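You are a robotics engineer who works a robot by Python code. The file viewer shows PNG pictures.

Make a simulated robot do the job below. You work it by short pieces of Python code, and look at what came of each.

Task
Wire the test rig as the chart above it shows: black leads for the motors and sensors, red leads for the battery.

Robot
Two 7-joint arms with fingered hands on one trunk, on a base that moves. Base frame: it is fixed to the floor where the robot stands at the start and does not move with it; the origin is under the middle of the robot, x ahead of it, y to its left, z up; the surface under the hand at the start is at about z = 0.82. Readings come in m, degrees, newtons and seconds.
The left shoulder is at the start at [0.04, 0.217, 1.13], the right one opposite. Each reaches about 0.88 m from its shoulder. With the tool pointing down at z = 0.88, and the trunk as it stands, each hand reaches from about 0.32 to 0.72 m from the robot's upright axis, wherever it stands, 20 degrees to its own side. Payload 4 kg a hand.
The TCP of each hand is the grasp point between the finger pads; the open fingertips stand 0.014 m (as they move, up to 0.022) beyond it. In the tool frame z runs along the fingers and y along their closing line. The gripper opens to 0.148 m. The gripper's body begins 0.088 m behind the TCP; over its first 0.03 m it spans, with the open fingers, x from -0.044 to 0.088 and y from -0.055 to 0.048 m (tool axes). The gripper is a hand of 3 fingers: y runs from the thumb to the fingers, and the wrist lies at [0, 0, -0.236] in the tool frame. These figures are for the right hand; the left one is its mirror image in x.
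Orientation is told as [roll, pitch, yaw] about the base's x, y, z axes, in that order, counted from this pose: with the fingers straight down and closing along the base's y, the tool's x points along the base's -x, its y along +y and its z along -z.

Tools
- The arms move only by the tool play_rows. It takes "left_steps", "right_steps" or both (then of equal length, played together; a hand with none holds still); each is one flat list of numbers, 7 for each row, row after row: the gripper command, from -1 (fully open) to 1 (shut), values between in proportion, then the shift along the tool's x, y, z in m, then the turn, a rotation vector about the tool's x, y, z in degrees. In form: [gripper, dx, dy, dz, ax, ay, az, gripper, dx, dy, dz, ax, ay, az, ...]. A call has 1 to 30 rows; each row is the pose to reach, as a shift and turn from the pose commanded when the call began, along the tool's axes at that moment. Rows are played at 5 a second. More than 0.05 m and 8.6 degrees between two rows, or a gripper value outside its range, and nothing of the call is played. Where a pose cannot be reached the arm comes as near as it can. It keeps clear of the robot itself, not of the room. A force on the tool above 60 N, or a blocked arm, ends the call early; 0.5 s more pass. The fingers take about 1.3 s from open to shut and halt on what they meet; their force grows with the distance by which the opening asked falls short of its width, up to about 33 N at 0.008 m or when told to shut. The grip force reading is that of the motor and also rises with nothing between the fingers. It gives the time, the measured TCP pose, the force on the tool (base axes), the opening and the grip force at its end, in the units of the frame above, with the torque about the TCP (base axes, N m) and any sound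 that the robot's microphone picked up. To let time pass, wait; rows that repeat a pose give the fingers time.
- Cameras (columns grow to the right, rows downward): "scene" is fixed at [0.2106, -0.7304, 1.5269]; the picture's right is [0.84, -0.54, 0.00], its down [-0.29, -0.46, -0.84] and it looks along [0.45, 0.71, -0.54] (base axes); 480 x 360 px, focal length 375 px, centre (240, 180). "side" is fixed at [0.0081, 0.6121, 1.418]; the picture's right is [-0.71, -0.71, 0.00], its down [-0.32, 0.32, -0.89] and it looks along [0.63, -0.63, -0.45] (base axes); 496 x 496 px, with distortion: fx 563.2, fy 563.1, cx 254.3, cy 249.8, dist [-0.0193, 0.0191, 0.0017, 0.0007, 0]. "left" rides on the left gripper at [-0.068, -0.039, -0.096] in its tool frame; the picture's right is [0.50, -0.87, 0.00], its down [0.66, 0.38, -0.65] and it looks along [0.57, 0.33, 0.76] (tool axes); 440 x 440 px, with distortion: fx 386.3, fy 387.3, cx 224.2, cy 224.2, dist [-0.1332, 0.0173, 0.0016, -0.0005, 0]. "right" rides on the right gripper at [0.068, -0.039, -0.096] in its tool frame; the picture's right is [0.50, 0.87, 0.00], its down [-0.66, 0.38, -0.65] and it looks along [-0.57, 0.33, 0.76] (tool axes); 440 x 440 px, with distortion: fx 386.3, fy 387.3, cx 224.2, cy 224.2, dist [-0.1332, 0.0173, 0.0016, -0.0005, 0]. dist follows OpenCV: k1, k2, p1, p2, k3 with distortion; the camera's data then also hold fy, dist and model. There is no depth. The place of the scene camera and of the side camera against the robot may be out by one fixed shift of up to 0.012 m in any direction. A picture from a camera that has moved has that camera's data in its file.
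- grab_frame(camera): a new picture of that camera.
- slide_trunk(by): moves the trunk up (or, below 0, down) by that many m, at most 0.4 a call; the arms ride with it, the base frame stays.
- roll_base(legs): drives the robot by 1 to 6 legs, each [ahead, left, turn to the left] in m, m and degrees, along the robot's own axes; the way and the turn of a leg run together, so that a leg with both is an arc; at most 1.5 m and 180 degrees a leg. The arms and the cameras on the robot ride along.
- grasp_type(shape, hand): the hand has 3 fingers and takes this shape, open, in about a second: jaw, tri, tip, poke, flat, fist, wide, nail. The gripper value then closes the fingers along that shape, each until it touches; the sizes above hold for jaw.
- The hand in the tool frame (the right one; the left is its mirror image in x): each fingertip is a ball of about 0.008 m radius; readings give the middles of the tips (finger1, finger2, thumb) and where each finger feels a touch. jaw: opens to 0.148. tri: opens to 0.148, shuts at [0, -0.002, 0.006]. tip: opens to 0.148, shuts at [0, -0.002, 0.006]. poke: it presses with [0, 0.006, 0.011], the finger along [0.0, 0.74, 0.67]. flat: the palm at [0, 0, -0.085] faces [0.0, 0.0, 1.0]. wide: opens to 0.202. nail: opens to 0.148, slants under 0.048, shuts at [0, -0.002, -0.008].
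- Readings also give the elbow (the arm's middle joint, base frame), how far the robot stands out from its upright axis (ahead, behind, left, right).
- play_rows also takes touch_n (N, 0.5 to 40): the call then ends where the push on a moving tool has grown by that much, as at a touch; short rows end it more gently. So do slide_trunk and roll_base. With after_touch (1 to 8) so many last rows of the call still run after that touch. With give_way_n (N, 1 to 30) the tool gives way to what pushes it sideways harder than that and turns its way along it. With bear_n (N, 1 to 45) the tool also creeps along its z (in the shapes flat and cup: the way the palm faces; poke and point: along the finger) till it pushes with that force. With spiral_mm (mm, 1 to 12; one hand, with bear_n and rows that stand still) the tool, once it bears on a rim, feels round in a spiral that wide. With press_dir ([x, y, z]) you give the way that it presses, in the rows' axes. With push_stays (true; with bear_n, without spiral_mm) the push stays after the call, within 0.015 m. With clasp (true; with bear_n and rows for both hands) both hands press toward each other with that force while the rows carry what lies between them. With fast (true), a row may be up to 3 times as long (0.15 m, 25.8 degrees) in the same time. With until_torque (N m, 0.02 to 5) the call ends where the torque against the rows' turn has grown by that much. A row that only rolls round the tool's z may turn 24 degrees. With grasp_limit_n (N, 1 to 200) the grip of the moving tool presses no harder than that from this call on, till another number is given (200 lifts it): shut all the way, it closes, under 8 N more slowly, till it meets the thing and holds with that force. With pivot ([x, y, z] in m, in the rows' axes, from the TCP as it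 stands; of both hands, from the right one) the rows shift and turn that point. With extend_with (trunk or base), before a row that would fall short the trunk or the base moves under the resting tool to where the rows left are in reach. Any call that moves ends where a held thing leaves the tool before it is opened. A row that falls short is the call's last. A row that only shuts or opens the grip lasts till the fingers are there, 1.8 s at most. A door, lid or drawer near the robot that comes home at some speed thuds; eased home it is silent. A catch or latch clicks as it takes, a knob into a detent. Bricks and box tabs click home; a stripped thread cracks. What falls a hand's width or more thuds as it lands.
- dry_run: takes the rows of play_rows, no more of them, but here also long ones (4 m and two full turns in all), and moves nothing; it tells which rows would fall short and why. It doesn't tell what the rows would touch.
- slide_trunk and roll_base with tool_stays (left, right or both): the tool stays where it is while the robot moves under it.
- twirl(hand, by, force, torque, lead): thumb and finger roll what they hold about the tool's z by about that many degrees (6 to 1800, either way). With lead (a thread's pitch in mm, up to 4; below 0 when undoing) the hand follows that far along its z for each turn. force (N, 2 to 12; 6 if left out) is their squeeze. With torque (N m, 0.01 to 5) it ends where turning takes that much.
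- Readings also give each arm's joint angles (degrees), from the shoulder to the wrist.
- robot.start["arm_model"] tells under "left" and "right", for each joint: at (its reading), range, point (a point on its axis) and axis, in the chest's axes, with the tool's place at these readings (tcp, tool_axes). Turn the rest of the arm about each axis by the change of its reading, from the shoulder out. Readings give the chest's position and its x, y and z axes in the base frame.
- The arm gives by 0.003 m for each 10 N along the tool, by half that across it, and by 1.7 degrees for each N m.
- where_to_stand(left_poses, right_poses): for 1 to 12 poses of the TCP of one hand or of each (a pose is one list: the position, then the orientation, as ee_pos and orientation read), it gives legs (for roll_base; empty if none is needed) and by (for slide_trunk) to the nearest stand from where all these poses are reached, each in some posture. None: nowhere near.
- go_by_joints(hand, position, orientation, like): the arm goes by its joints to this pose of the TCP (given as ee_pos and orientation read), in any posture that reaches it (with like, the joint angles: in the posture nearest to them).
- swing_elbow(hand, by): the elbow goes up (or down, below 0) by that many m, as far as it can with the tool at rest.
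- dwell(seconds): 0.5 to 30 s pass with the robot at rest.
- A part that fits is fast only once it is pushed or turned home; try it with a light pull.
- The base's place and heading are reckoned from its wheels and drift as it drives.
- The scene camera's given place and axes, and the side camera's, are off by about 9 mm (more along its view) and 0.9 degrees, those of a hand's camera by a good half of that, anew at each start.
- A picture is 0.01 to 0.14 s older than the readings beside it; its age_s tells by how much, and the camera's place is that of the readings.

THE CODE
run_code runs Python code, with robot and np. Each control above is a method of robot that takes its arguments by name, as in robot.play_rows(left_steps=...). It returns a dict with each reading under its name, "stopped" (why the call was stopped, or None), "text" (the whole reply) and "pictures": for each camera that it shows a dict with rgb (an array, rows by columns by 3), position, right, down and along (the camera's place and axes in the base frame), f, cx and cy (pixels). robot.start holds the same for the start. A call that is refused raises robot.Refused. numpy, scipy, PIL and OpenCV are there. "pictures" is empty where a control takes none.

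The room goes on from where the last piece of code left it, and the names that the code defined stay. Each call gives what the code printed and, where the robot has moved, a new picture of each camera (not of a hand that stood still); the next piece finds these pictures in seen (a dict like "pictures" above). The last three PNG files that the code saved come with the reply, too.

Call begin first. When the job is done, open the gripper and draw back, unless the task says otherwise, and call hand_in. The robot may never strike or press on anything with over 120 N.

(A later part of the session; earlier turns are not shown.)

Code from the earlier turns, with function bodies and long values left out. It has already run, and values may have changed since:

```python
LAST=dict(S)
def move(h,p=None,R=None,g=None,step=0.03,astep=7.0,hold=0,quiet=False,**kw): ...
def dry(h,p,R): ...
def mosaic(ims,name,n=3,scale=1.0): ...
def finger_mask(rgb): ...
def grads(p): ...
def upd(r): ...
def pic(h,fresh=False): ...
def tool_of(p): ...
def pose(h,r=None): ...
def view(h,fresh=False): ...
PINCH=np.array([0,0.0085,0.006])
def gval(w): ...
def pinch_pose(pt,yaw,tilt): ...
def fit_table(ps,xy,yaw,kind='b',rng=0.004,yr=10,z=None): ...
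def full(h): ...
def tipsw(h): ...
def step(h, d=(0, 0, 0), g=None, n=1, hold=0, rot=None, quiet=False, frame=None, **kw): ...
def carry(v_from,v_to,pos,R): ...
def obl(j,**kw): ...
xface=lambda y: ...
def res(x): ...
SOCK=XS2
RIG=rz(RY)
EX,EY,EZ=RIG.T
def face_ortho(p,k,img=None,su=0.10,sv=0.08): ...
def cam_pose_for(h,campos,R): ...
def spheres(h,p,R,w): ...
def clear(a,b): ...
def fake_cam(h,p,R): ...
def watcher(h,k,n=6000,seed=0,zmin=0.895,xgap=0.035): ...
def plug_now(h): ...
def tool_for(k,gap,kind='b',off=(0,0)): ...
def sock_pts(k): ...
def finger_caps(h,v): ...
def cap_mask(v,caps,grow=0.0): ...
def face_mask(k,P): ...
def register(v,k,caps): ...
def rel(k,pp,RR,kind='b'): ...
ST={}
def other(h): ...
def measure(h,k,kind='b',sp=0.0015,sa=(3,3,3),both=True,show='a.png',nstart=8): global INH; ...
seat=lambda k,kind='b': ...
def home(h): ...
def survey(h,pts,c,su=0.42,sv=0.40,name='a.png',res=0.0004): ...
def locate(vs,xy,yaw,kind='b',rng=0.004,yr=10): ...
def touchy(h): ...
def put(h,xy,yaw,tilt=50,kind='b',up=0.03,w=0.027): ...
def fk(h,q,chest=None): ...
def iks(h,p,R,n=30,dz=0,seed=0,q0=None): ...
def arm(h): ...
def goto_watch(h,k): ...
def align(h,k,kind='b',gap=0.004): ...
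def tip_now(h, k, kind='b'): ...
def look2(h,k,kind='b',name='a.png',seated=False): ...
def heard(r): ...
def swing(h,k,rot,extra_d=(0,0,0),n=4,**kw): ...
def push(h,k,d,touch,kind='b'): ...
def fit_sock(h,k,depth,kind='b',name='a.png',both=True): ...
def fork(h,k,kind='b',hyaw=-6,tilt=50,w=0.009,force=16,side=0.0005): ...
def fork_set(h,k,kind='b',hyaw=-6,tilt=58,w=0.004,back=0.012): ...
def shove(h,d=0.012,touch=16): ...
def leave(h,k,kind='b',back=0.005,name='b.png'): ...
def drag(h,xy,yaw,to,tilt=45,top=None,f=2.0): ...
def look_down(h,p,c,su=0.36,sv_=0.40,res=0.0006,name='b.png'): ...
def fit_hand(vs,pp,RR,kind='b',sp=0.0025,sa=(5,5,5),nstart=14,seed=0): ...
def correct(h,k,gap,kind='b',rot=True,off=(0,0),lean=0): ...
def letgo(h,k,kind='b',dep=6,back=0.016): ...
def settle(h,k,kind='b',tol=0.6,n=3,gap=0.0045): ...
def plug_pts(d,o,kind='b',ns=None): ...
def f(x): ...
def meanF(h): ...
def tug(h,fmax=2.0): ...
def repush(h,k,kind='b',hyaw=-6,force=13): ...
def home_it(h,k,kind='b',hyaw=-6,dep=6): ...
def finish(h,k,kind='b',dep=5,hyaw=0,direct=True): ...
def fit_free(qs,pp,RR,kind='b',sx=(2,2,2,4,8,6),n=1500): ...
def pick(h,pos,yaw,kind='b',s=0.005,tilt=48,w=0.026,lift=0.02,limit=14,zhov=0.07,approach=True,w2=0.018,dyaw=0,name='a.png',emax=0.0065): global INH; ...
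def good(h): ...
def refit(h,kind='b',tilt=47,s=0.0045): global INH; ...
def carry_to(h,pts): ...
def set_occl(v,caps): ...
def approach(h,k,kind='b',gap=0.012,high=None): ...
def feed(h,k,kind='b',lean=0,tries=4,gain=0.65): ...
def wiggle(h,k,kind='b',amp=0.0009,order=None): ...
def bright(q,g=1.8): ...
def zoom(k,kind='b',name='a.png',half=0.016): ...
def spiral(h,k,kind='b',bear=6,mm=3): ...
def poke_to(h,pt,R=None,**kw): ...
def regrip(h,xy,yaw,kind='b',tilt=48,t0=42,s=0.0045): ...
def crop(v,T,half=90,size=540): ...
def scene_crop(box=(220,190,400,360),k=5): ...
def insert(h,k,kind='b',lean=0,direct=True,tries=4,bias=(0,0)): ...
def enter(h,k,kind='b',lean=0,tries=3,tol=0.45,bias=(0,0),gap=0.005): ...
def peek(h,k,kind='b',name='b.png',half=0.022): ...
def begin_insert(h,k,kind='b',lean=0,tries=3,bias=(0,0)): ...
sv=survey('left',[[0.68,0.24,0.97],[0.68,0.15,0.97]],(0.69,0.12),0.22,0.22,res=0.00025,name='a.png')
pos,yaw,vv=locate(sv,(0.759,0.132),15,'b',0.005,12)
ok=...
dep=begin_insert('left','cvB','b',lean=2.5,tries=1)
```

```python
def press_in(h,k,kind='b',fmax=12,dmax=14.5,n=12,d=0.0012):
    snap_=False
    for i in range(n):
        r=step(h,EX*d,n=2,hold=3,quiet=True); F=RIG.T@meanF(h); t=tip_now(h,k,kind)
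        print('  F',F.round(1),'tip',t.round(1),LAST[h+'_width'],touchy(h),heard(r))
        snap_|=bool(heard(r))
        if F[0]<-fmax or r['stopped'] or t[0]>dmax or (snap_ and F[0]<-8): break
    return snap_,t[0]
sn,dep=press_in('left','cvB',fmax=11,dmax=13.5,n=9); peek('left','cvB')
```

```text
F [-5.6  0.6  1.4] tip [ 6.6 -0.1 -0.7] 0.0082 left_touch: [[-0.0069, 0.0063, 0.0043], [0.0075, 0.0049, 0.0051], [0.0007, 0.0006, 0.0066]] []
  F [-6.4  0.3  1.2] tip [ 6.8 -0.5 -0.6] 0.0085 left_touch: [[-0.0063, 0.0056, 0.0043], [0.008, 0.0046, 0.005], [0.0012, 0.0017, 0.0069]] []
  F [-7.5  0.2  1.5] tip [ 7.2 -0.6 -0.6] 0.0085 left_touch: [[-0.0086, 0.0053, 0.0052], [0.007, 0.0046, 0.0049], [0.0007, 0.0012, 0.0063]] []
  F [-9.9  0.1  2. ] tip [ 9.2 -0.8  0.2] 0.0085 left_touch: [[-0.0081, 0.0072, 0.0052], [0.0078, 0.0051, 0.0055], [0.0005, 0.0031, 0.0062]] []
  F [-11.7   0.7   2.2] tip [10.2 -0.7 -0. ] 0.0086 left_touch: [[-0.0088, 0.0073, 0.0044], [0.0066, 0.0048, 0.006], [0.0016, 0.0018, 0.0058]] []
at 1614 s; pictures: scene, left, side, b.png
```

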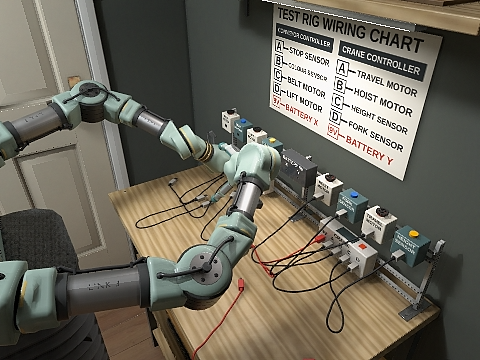

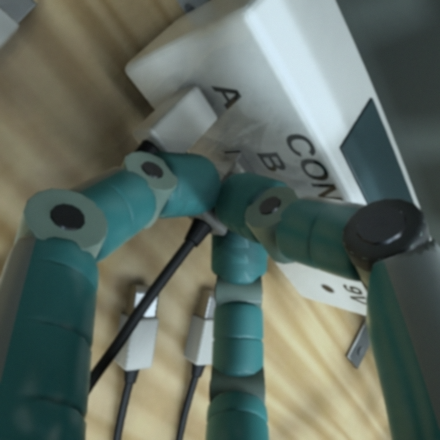

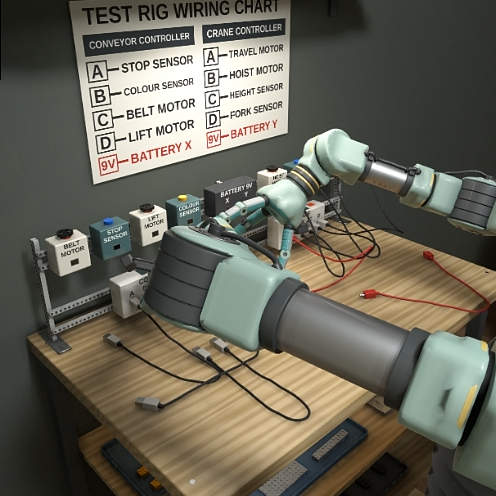

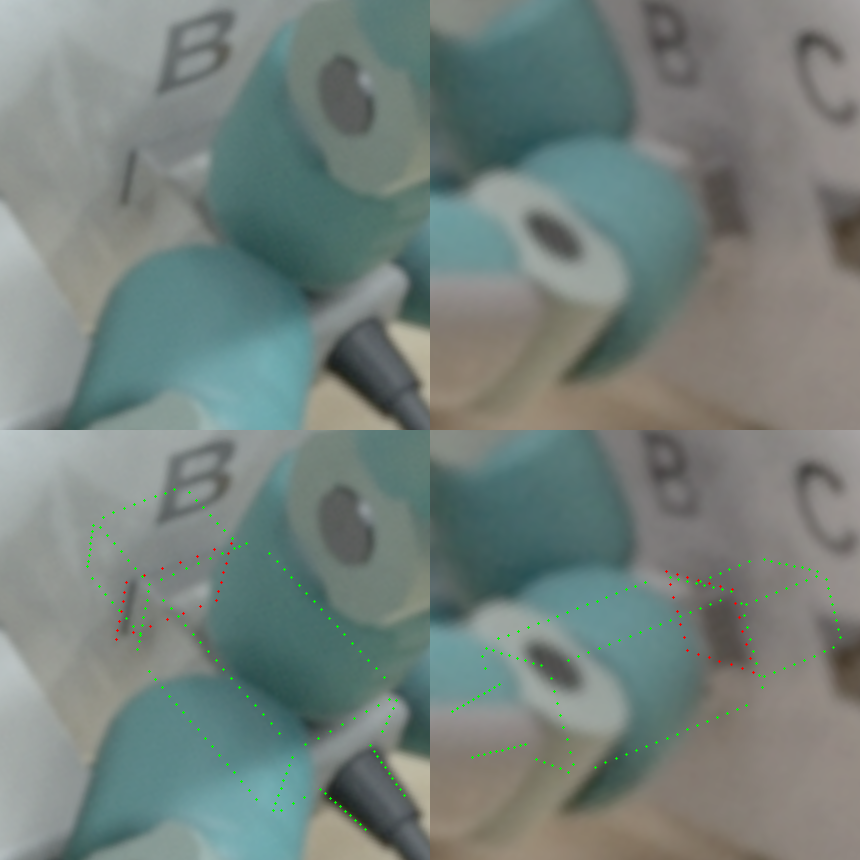

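```python
step('left',-EX*0.003,n=3,hold=3,quiet=True); print(meanF('left'))
dep=letgo('left','cvB','b',dep=7); mosaic(ST['im'],'a.png',2)
```

```text
[-5.64  1.16  2.43]
 let go [-0.2, -0.7, 0.3] None
 in socket: depth 6.3 pitch 1.6 yaw 1.9 roll 2.7 ncc [0.92, 0.84]
at 1621 s; pictures: scene, left, side, a.png
```

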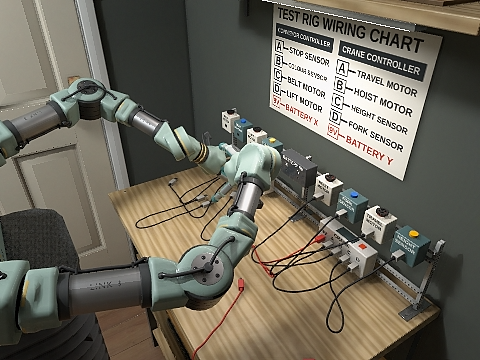

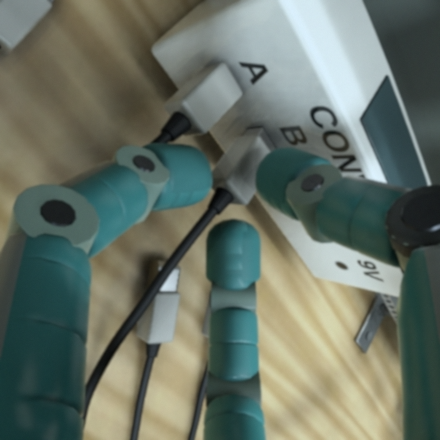

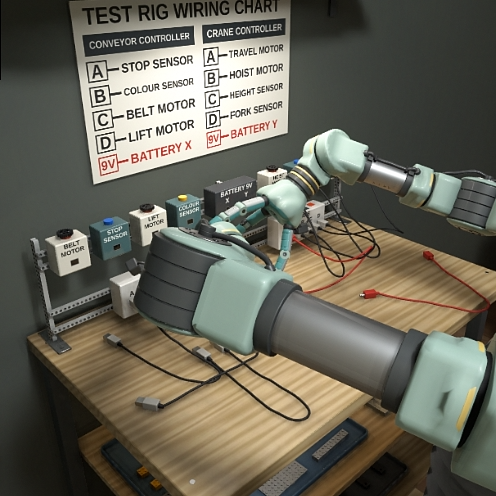

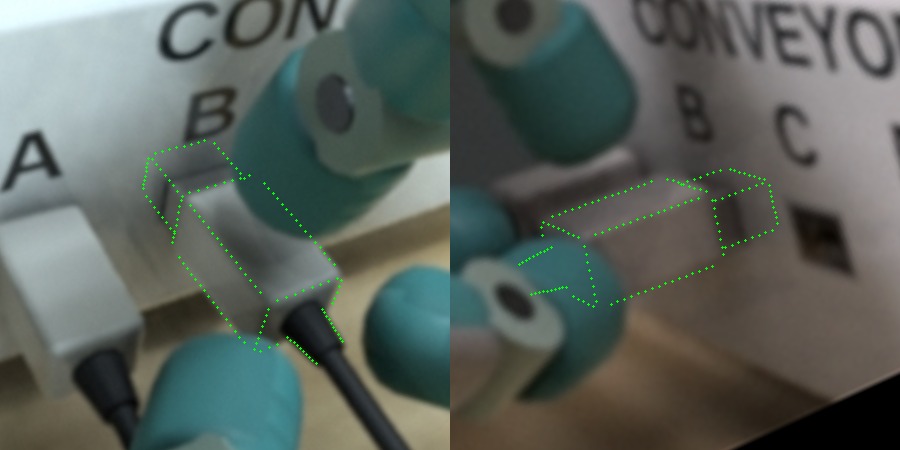

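```python
def drive(h,k,kind='b',hyaw=6,dep=6,force=17):
    fork_set(h,k,kind,hyaw=hyaw)
    e=RIG.T@(SOCK[k]+EZ*0.0005-ST['fa'])
    r=step(h,EX*0.002+EY*e[1]*0.85+EZ*e[2]*0.8,n=4,quiet=True,touch_n=12); ok=bool(heard(r))
    r=shove(h,0.011+max(0,(9-dep)/1000),force); ok|=bool(heard(r))
    if not ok and -LAST[h+'_contact_force'][0]<force+1: r=shove(h,0.003,7); ok|=bool(heard(r))
    if ok: leave(h,k,kind,back=0.007)
    else: look2(h,k,kind,seated=True,name='b.png')
    return ok
print(drive('left','cvB','b',6,dep))
```

```text
fork set [-1.9, 0.2, 0.3] 0.0 [[-0.0087, 0.0068, 0.0059], [0.0086, 0.0054, 0.0057], [0.0003, -0.0099, 0.0064]] left_touch: [[-0.003, 0.0035, 0.0098], -, -]
 shove [ 2.4 -4.  -3.3] [-8.0, 0.6, 0.3] stopped [] [[-0.0091, 0.0032, 0.0062], [0.0098, 0.0042, 0.0058], [0.0003, -0.0099, 0.0064]] left_touch: [[-0.0046, 0.0038, 0.012], [0.0074, 0.0046, 0.0137], -]
 shove [0.7 1.2 2.4] [-10.1, -0.7, 1.4]  [] [[-0.0087, 0.0049, 0.0057], [0.0099, 0.0051, 0.0061], [0.0003, -0.0099, 0.0064]] left_touch: [[-0.0058, 0.0052, 0.0132], [0.0067, 0.0068, 0.015], -]
False
at 1631 s; pictures: scene, left, side, b.png
```

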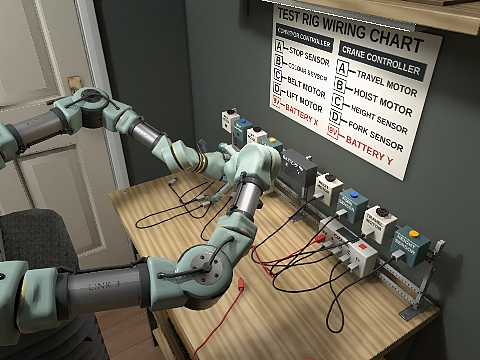

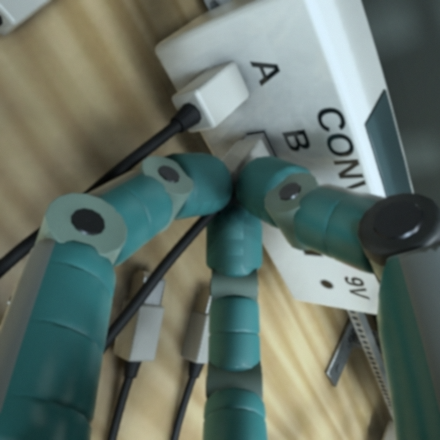

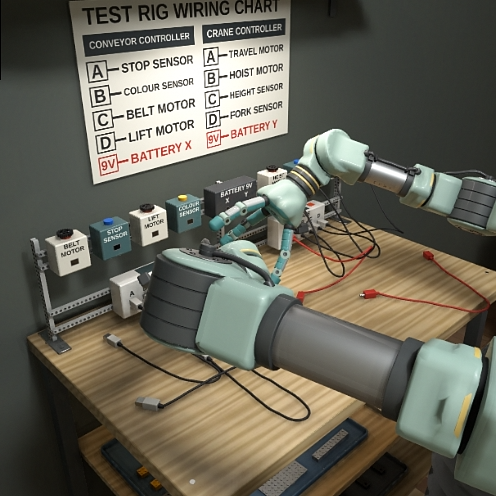

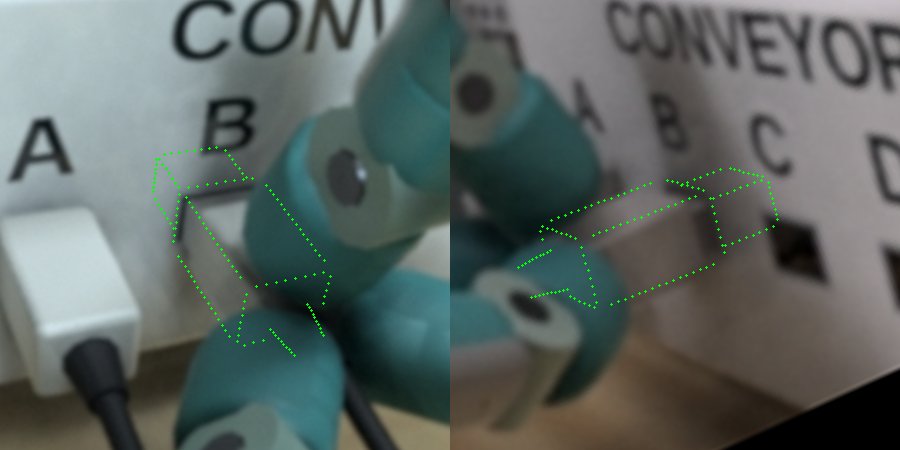

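```python
arm('left')
step('left',-EX*0.006,n=4,hold=3,quiet=True); print(meanF('left'),touchy('left'))
step('left',g=gval(0.02),hold=4,quiet=True); print(meanF('left'),touchy('left'))
step('left',-EX*0.004,n=3,hold=3,quiet=True)
dep=fit_sock('left','cvB',6,'b',name='a.png')
print('pinch rel', (RIG.T@(ST['tp']+ST['tR']@PINCH-SOCK['cvB'])*1000).round(1), 'rear', (RIG.T@(ST['sp']-SOCK['cvB'])*1000).round(1))
```

```text
left [96.8, 21.0, -117.5, 84.3, 51.1, -65.5, -62.9] elbow [0.3902, 0.3224, 1.1157]
[-1.53 -1.77  0.04] left_touch: [[-0.003, 0.0064, 0.0082], [0.0073, 0.0037, 0.0144], -]
[-0.4  -0.51  0.05] None
 in socket: depth 7.2 pitch -1.5 yaw 1.1 roll 1.5 ncc [0.86, 0.85]
pinch rel [-39.7  -0.7  -2.2] rear [-27.6  -0.5  -0.7]
at 1637 s; pictures: scene, left, side, a.png
```

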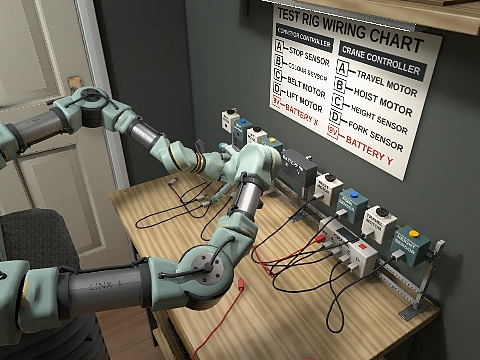

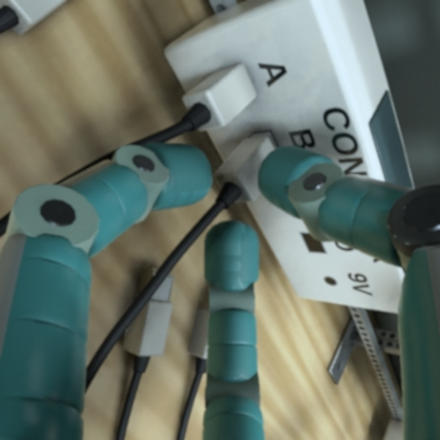

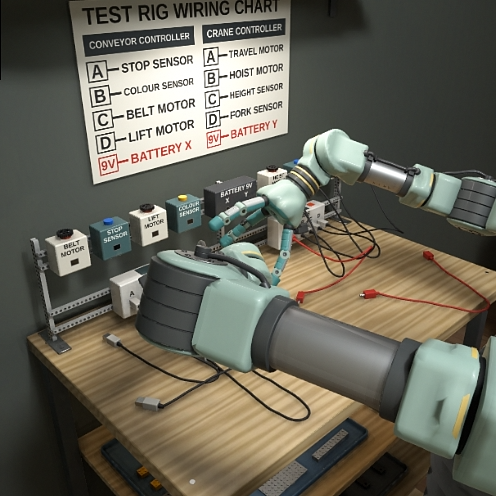

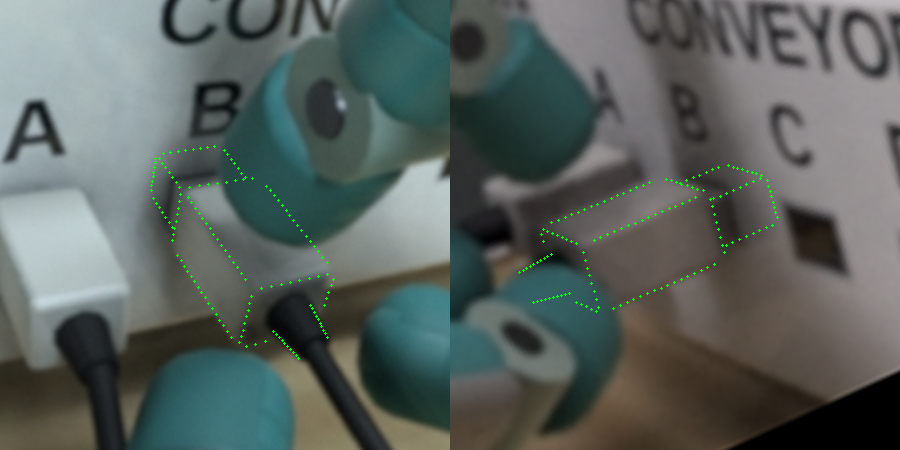

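```python
def creep(h,k,fmax=20,n=22,d=0.001,kind='b',after=6):
    off=ST['tp']-pose(h)[0] if ST.get('fresh',False) else np.zeros(3)
    p0=pose(h)[0]; snap_=False; lat=np.zeros(3)
    for i in range(n):
        r=step(h,EX*d+lat,n=2,hold=3,quiet=True); F=RIG.T@meanF(h); dp=RIG.T@(pose(h)[0]-p0)*1000
        print('  F',F.round(1),'moved',dp.round(1),touchy(h),heard(r))
        snap_|=bool(heard(r))
        lat=(EY*np.clip(F[1]-np.clip(F[1],-0.7,0.7),-2,2)+EZ*np.clip(F[2]-np.clip(F[2],-0.7,0.7),-2,2))*0.00015
        if F[0]<-fmax or r['stopped'] or (snap_ and F[0]<-after): break
    return snap_
fork_set('left','cvB','b',hyaw=4)
sn=creep('left','cvB',fmax=20,n=20)
look2('left','cvB','b',seated=True,name='b.png')
```

```text
fork set [-2.4, 0.1, 0.3] 0.0 [[-0.0078, 0.0021, 0.0051], [0.0089, 0.0039, 0.0044], [-0.0002, -0.0089, 0.0049]] None
  F [-1.2 -0.1 -0. ] moved [ 0.5  0.1 -0.2] None []
at 1641 s; pictures: scene, left, side, b.png
```

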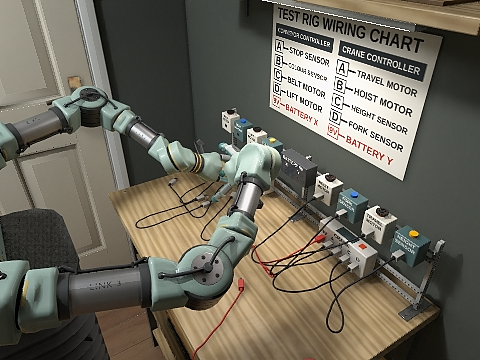

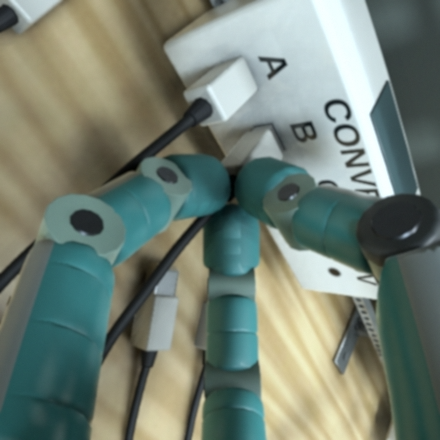

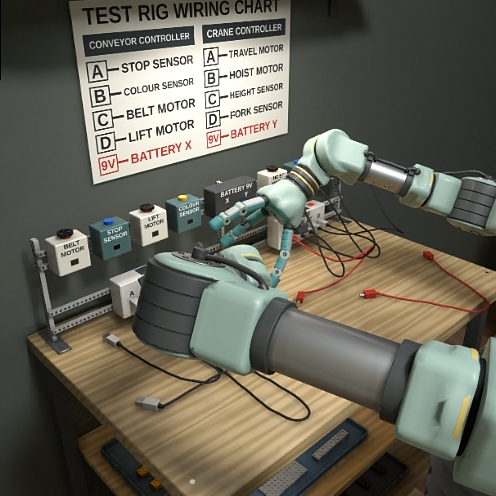

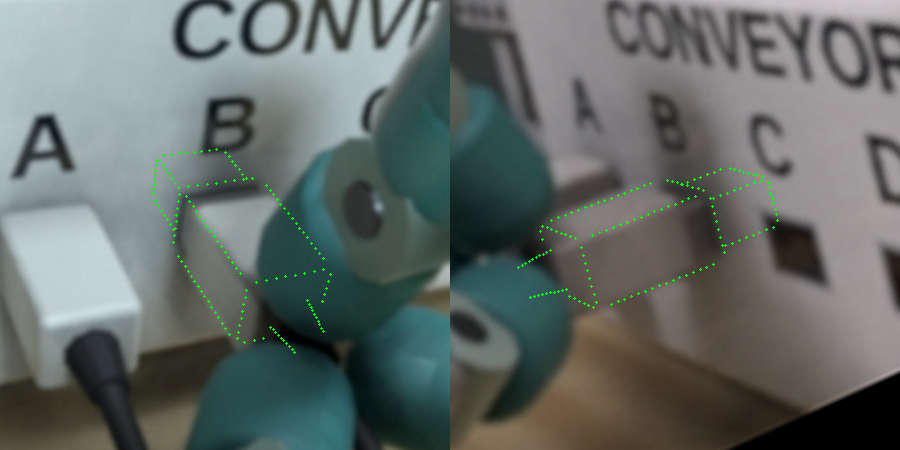

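```python
r=step('left',hold=4,quiet=True); print(r['stopped']); print(r['text'])
```

```text
None
t: 1642.2
left_ee_pos: [0.7404, 0.1334, 0.8779]
left_orientation: [-58.2, -0.1, 92.6]
left_contact_force: [-0.3, -0.4, 0.1]
left_mean force: [-0.26, 0.05, 0.11]
left_torque: [0.0, 0.02, 0.0]
left_width: 0.0052
left_finger_force: 0.0
left_shape: jaw
left_fingertips: [[-0.009, 0.0051, 0.006], [0.0091, 0.0046, 0.0058], [-0.0001, -0.01, 0.0062]]
left_joint angles: [97.1, 22.7, -117.6, 87.6, 49.2, -66.2, -62.2]
left_elbow: [0.3858, 0.3337, 1.1177]
right_ee_pos: [0.6629, 0.0113, 0.9653]
right_orientation: [23.1, -49.2, 45.4]
right_contact_force: [0.0, -0.6, 0.6]
right_mean force: [-0.14, 0.14, 0.08]
right_torque: [-0.02, -0.03, -0.03]
right_width: 0.1471
right_finger_force: 0.1
right_shape: jaw
right_fingertips: [[0.071, 0.0409, 0.0061], [-0.0705, 0.0407, 0.0054], [0.0001, -0.0822, 0.0056]]
right_joint angles: [78.0, 20.7, -59.5, 67.5, 120.1, -76.4, -86.5]
right_elbow: [0.3831, -0.3219, 1.0302]
left joints allow a turn about the tool's z of: [130.0, -330.0]
trunk travel left (down, up): [-0.258, 0.248]
robot x, y, heading: [-0.0005, -0.0026, 0.1]
stands out: [0.761, 0.276, 0.411, 0.403]
chest position: [0.0058, 0.0002, 1.0877]
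chest axes: [[1.0, 0.0, -0.0056], [0.0, 1.0, 0.0], [0.0056, 0.0, 1.0]]
at 1642 s; pictures: scene, side
```

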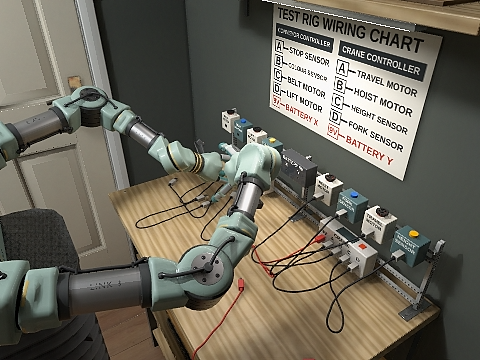

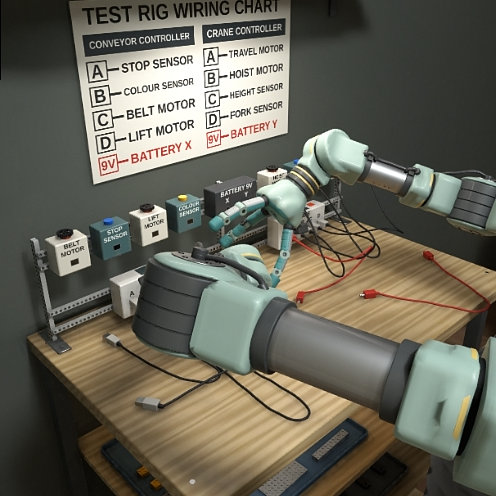

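```python
def creep(h,k,fmax=20,n=22,d=0.001,kind='b',after=6):
    p0=pose(h)[0]; snap_=False; lat=np.zeros(3)
    for i in range(n):
        r=step(h,EX*d+lat,n=2,hold=3,quiet=True); F=RIG.T@meanF(h); dp=RIG.T@(pose(h)[0]-p0)*1000
        if r['stopped']: print('  stop:',r['stopped'][:150]); F=RIG.T@np.array(LAST[h+'_contact_force'])
        print('  F',F.round(1),'moved',dp.round(1),touchy(h),heard(r))
        snap_|=bool(heard(r))
        lat=(EY*np.clip(F[1]-np.clip(F[1],-0.7,0.7),-2,2)+EZ*np.clip(F[2]-np.clip(F[2],-0.7,0.7),-2,2))*0.00015
        if F[0]<-fmax or (r['stopped'] and 'left the tool' not in r['stopped']) or (snap_ and F[0]<-after): break
    return snap_
sn=creep('left','cvB',fmax=20,n=20)
look2('left','cvB','b',seated=True,name='b.png')
```

```text
F [ 0. -0.  0.] moved [ 0. -0.  0.] None []
  F [-0.5  0.4  0.1] moved [0.9 1.3 0.1] None []
  F [-2.5 -0.3  0.4] moved [ 3.4  1.  -1.2] left_touch: [[-0.0032, 0.0041, 0.0101], [0.0018, 0.0043, 0.01], -] []
  F [-2.  -0.5  0.6] moved [ 2.9  2.  -1.1] left_touch: [[-0.0029, 0.0037, 0.0093], [0.0031, 0.0052, 0.0082], -] []
  F [-2.4 -0.2  0.5] moved [ 3.3  1.9 -1.1] left_touch: [[-0.0027, 0.0055, 0.0096], [0.0033, 0.0048, 0.0083], -] []
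  F [-2.5  0.5  0.3] moved [5.5 1.6 0.4] left_touch: [[-0.0032, 0.0059, 0.0076], [0.0029, 0.006, 0.0074], -] []
  F [-3.1 -0.1  0.8] moved [ 5.2  1.9 -0.6] left_touch: [[-0.0034, 0.006, 0.0067], [0.0038, 0.0052, 0.0087], -] []
  F [-4.1 -0.7  0.3] moved [5.9 0.3 0.4] left_touch: [[-0.0037, 0.0056, 0.0085], [0.0044, 0.0061, 0.0094], -] []
  F [-6.3 -0.6  0.1] moved [6.7 0.3 0.3] left_touch: [[-0.0024, 0.0059, 0.0073], [0.0052, 0.0062, 0.0123], -] []
  F [-7.9 -0.5 -0.3] moved [ 6.9 -0.2  0.8] left_touch: [[-0.0046, 0.0059, 0.0108], [0.0054, 0.0057, 0.0128], -] []
  F [-9.7 -0.5 -0.2] moved [ 7.2 -0.5  0.6] left_touch: [[-0.0049, 0.0062, 0.0117], [0.0066, 0.0071, 0.012], -] []
  F [-10.3  -1.3   0.5] moved [8.2 0.6 1. ] left_touch: [[-0.0053, 0.0065, 0.01], [0.0066, 0.0058, 0.0123], -] []
  F [-9.9 -1.   0. ] moved [8.3 0.2 0.9] left_touch: [[-0.0036, 0.0041, 0.0108], [0.0062, 0.0049, 0.0126], -] []
  F [-7.5 -1.4 -0. ] moved [8.5 0.1 0.9] left_touch: [[-0.0037, 0.0048, 0.0101], [0.0062, 0.005, 0.0132], -] []
  >> heard: snap
  F [-9.7 -0.8  0.6] moved [11.3 -0.9  1.3] left_touch: [[-0.005, 0.006, 0.0112], [0.0065, 0.0063, 0.013], -] ['heard: snap']
at 1663 s; pictures: scene, left, side, b.png
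```

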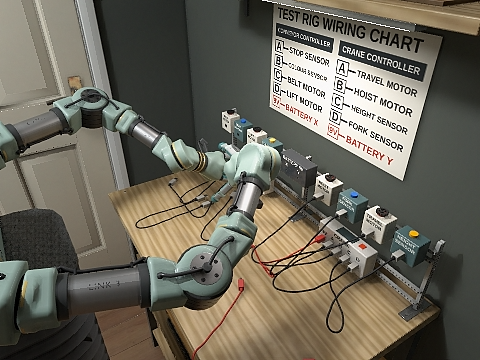

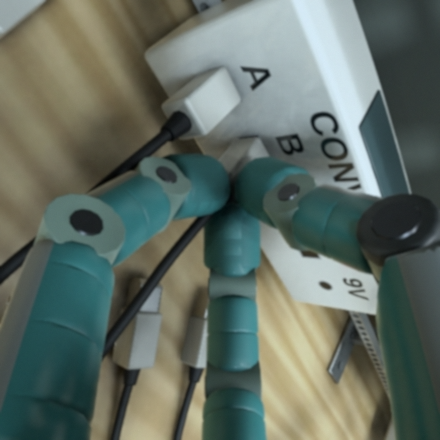

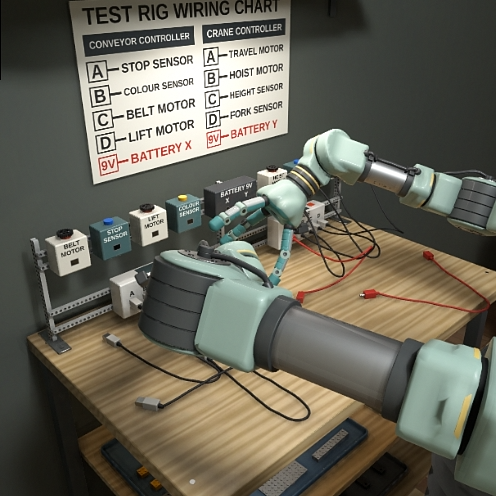

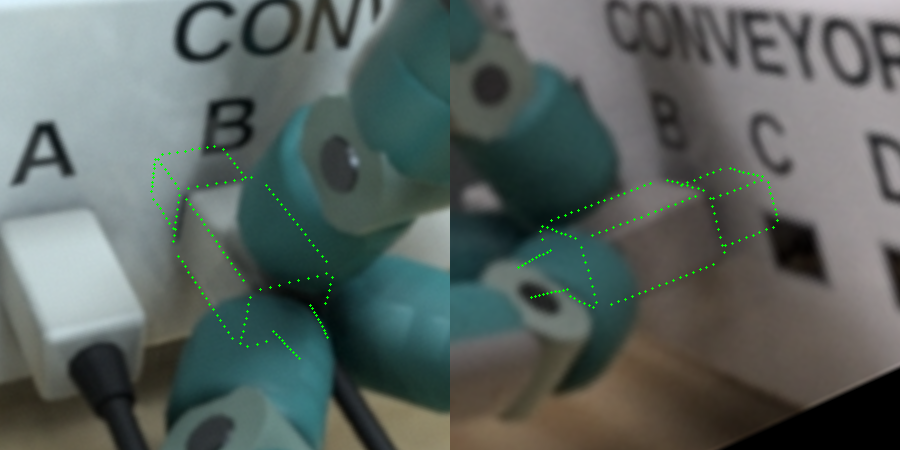

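```python
creep('left','cvB',fmax=14,n=5)
leave('left','cvB','b',back=0.009)
```

```text
F [-11.    0.4   1.2] moved [-0.1 -0.  -0.6] left_touch: [[-0.0056, 0.0067, 0.0112], [0.0058, 0.0063, 0.0144], -] []
  F [-13.8   0.    1.2] moved [ 0.5 -0.1 -1.2] left_touch: [[-0.0056, 0.0059, 0.012], [0.0063, 0.0066, 0.014], -] []
  F [-14.1  -0.4   1.1] moved [ 0.7 -0.4 -0.8] left_touch: [[-0.0058, 0.0061, 0.012], [0.0057, 0.0051, 0.0142], -] []
 eased [2.1, -1.2, 0.1]
 left [0.1, 0.0, 0.2] None
 in socket: depth 10.6 pitch -1.8 yaw 2.2 roll 4.3 ncc [0.87, 0.85]
at 1673 s; pictures: scene, left, side, b.png
```

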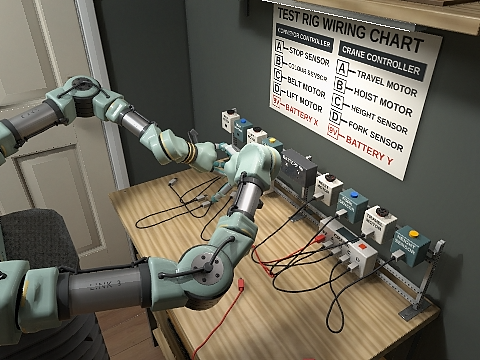

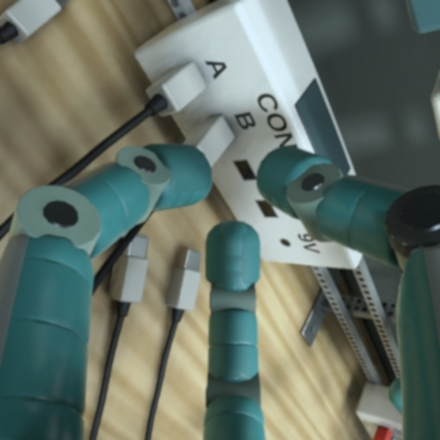

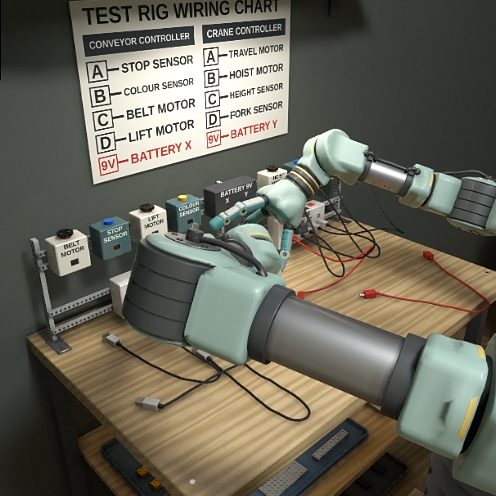

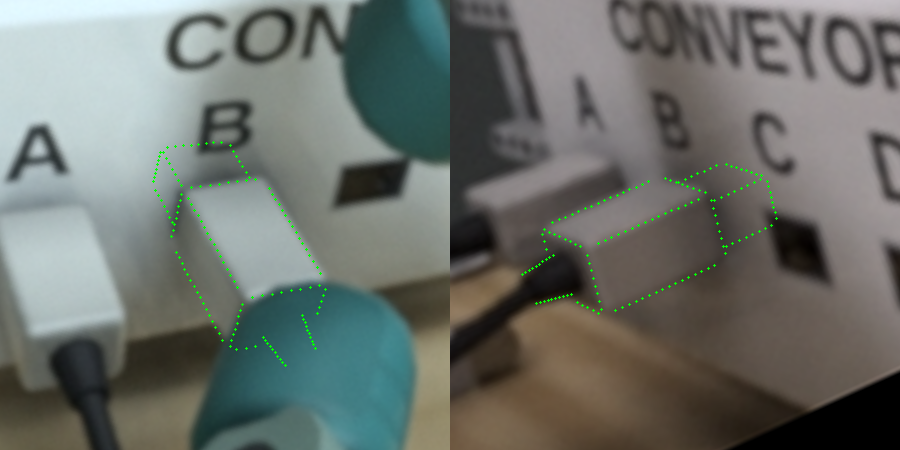

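```python
step('left',-EX*0.02+EZ*0.04,n=5,quiet=True)
move('right',[0.60,-0.15,1.05],quiet=True); home('right')
sv=survey('left',[[0.68,0.15,0.98],[0.64,0.26,0.98],[0.53,0.27,0.98],[0.55,0.13,0.98]],(0.61,0.11),0.40,0.40,res=0.0004,name='a.png'); arm('left')
```

```text
left [121.6, 27.6, -114.3, 98.7, 127.3, -85.4, -89.2] elbow [0.3305, 0.3621, 1.2563]
at 1687 s; pictures: scene, right, left, side, a.png
```

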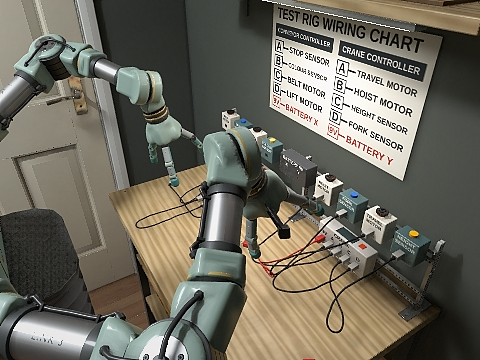

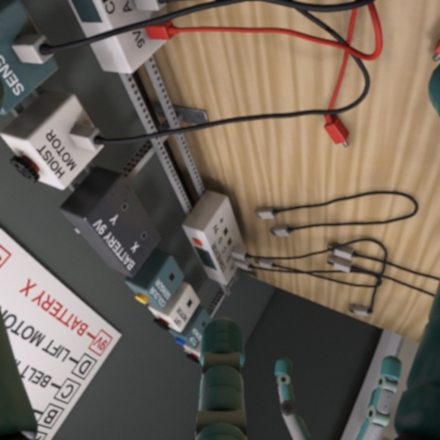

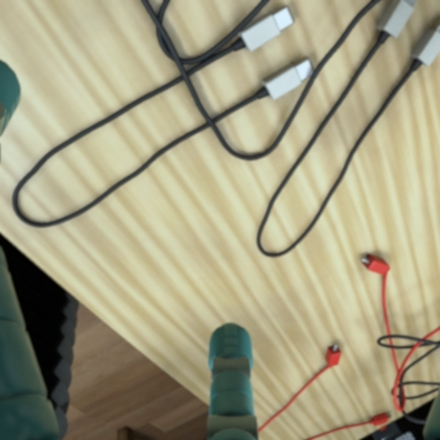

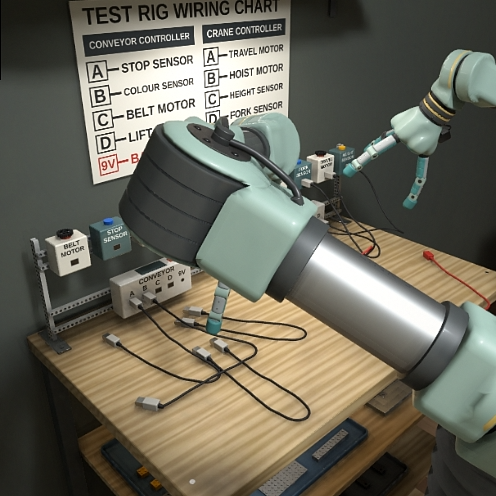

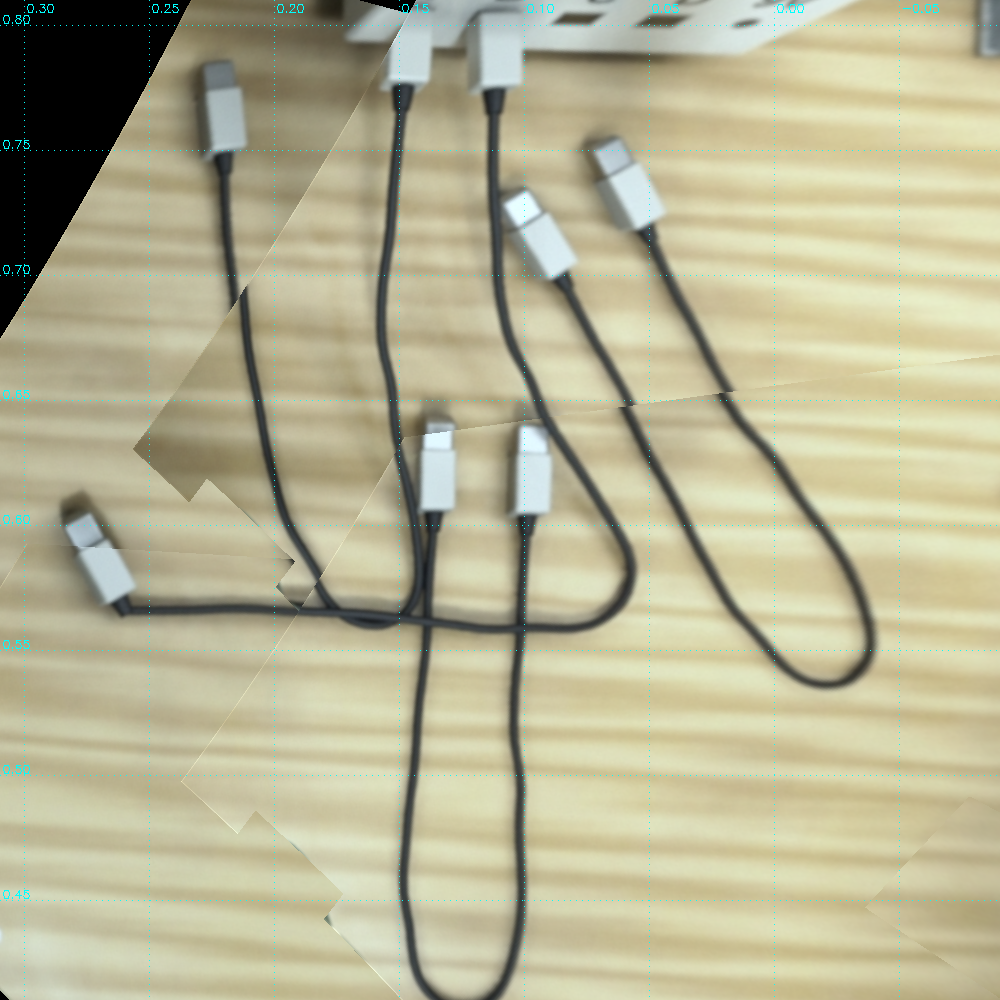

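```python
pos,yaw,vv=locate(sv,(0.715,0.095),27,'b',0.005,12)
step('left',g=gval(0.024),hold=4,quiet=True)
move('left',*pinch_pose([0.67,0.07,0.95],yaw,47),quiet=True); arm('left')
ok=pick('left',pos,yaw,'b',s=0.006,tilt=46,w=0.024,limit=14,lift=0.025,Fd=6)
print(ok,good('left')); arm('left')
```

```text
located [0.7001 0.0882 0.8267] 30.1 1531 3
left [116.5, 1.6, -126.8, 81.2, 101.3, -87.2, -42.8] elbow [0.3743, 0.2049, 1.2335]
 located [0.7004 0.0888 0.8267] 32.4 309 1
 located [0.7021 0.0883 0.8267] 32.4 433 1
 pinch in plug frame [5.  1.  3.1] left_touch: [[-0.012, 0.0131, 0.0147], [0.0134, 0.014, 0.0147], -]
 down2 left_touch: [[-0.0131, 0.0126, 0.0129], [0.0147, 0.0138, 0.0117], -] F 3.87 dz 0.0005325
 held w 0.0066 14.4 [[-0.0115, 0.0042, 0.0059], [0.0116, 0.0049, 0.006], [0.0003, -0.004, 0.003]] left_touch: [[-0.0068, 0.003, 0.006], [0.0069, 0.0054, 0.0056], [-0.0002, -0.0006, 0.0076]]
 in hand 280.6 [1.0, -0.2, -0.6, -1.5, 0.9, 0.0] tips in plug [6.  0.1 3.6]
True True
left [100.0, 3.7, -121.3, 70.9, 87.7, -87.8, -45.1] elbow [0.4032, 0.2111, 1.1342]
at 1710 s; pictures: scene, left, side, a.png
```

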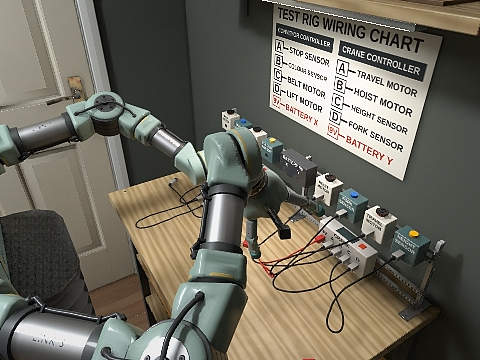

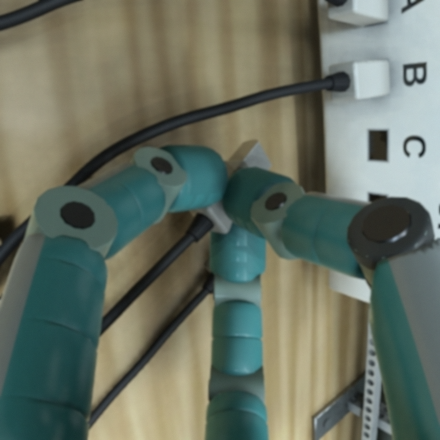

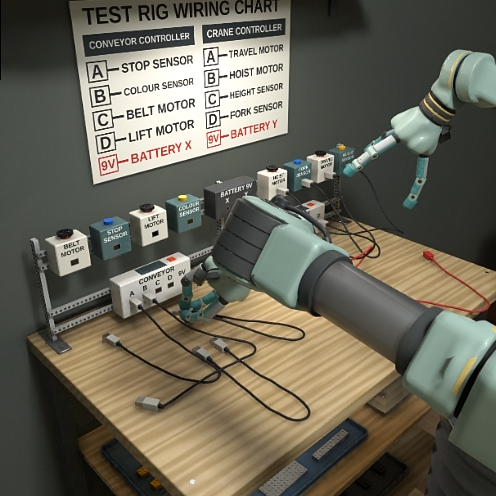

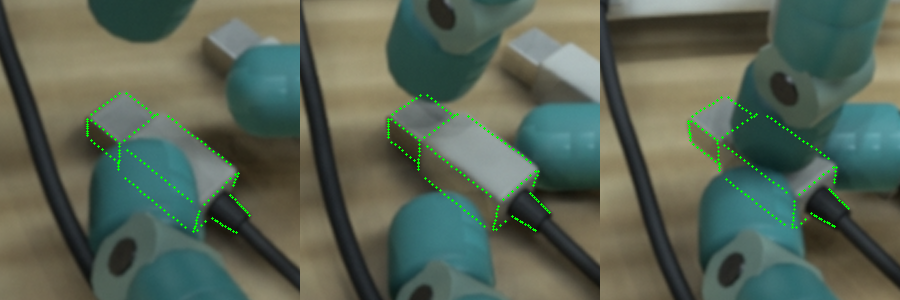

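```python
ok=carry_to('left',[([0.70,0.05,0.87],15),([0.705,-0.03,0.86],-5)])
put('left',(0.71,-0.03),-5,tilt=46,up=0.04,w=0.025)
sv=survey('left',[[0.66,0.10,0.99],[0.56,0.34,0.97]],(0.61,0.11),0.40,0.40,res=0.0005,name='a.png'); arm('left')
```

```text
at [0.7, 0.05, 0.87] F [-0.1  -0.12 -0.66] w 0.0066
 at [0.705, -0.03, 0.86] F [0.08 0.29 0.08] w 0.006
 put [0.108  1.296  1.3866] left_touch: [[-0.0073, 0.0043, 0.0066], [0.0069, 0.0054, 0.0061], [-0.0002, 0.0008, 0.0072]]
left [117.7, 52.7, -110.7, 94.2, 125.2, -94.4, -112.2] elbow [0.2575, 0.4881, 1.1923]
at 1731 s; pictures: scene, left, side, a.png
```

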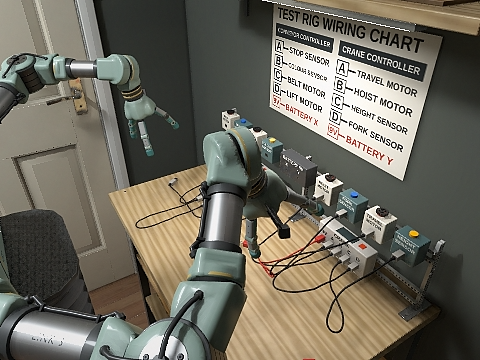

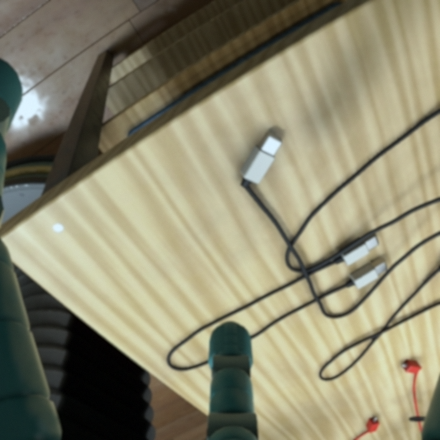

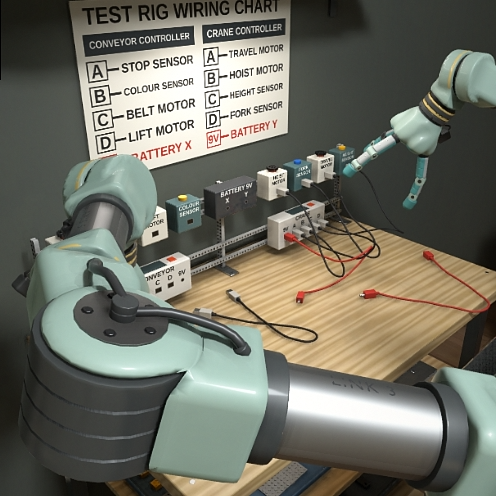

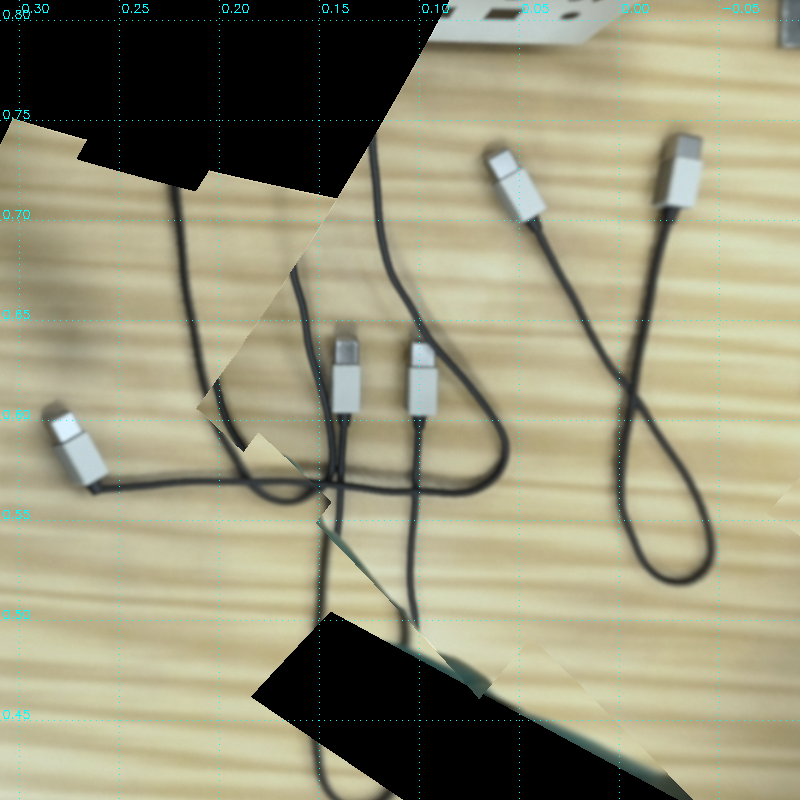

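```python
pos,yaw,vv=locate(sv,(0.587,0.270),27,'b',0.006,15)
step('left',g=gval(0.024),hold=4,quiet=True)
ok=pick('left',pos,yaw,'b',s=0.007,tilt=46,w=0.024,limit=14,lift=0.025,Fd=7)
print(ok,good('left')); arm('left')
for pt,yw in [([0.50,0.12,0.96],-10),([0.46,-0.02,0.93],-40),([0.445,-0.11,0.86],-60)]: print(dry('left',*pinch_pose(pt,yw,46))[:150])
```

```text
located [0.5699 0.2647 0.8267] 29.1 602 1
 located [0.5706 0.2637 0.8267] 29.2 350 1
 located [0.5704 0.2635 0.8267] 28.7 396 1
 pinch in plug frame [6.8 0.8 1.3] left_touch: [[-0.0157, 0.0145, 0.0131], [0.0137, 0.0132, 0.0138], -]
 down2 left_touch: [[-0.0117, 0.0118, 0.0134], [0.0098, 0.0112, 0.0142], -] F 3.75 dz 0.0008125
 held w 0.0069 13.9 [[-0.0102, 0.004, 0.0061], [0.0123, 0.0049, 0.0064], [-0.0011, -0.0046, 0.0037]] left_touch: [[-0.0064, 0.0042, 0.0047], [0.0079, 0.0054, 0.006], [-0.0003, -0.0003, 0.0072]]
 in hand 217.9 [1.2, -0.6, 0.9, -1.4, -1.6, 0.1] tips in plug [ 7.1 -0.5  3. ]
True True
left [106.0, 37.5, -124.2, 117.5, 75.7, -97.5, -30.1] elbow [0.3386, 0.4174, 1.1565]
every row is in reach
left fingertips at the last pose, as now bent (base frame): [[0.505, 0.131, 0.963], [0.5, 0.108, 0.962], [0.507, 0.12, 0.971]]
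every row is in reach
left fingertips at the last pose, as now bent (base frame): [[0.469, -0.012, 0.933], [0.453, -0.03, 0.932], [0.465, -0.023, 0.94
every row is in reach
left fingertips at the last pose, as now bent (base frame): [[0.456, -0.106, 0.863], [0.435, -0.117, 0.862], [0.448, -0.115, 0.8
at 1753 s; pictures: scene, left, side, a.png
```

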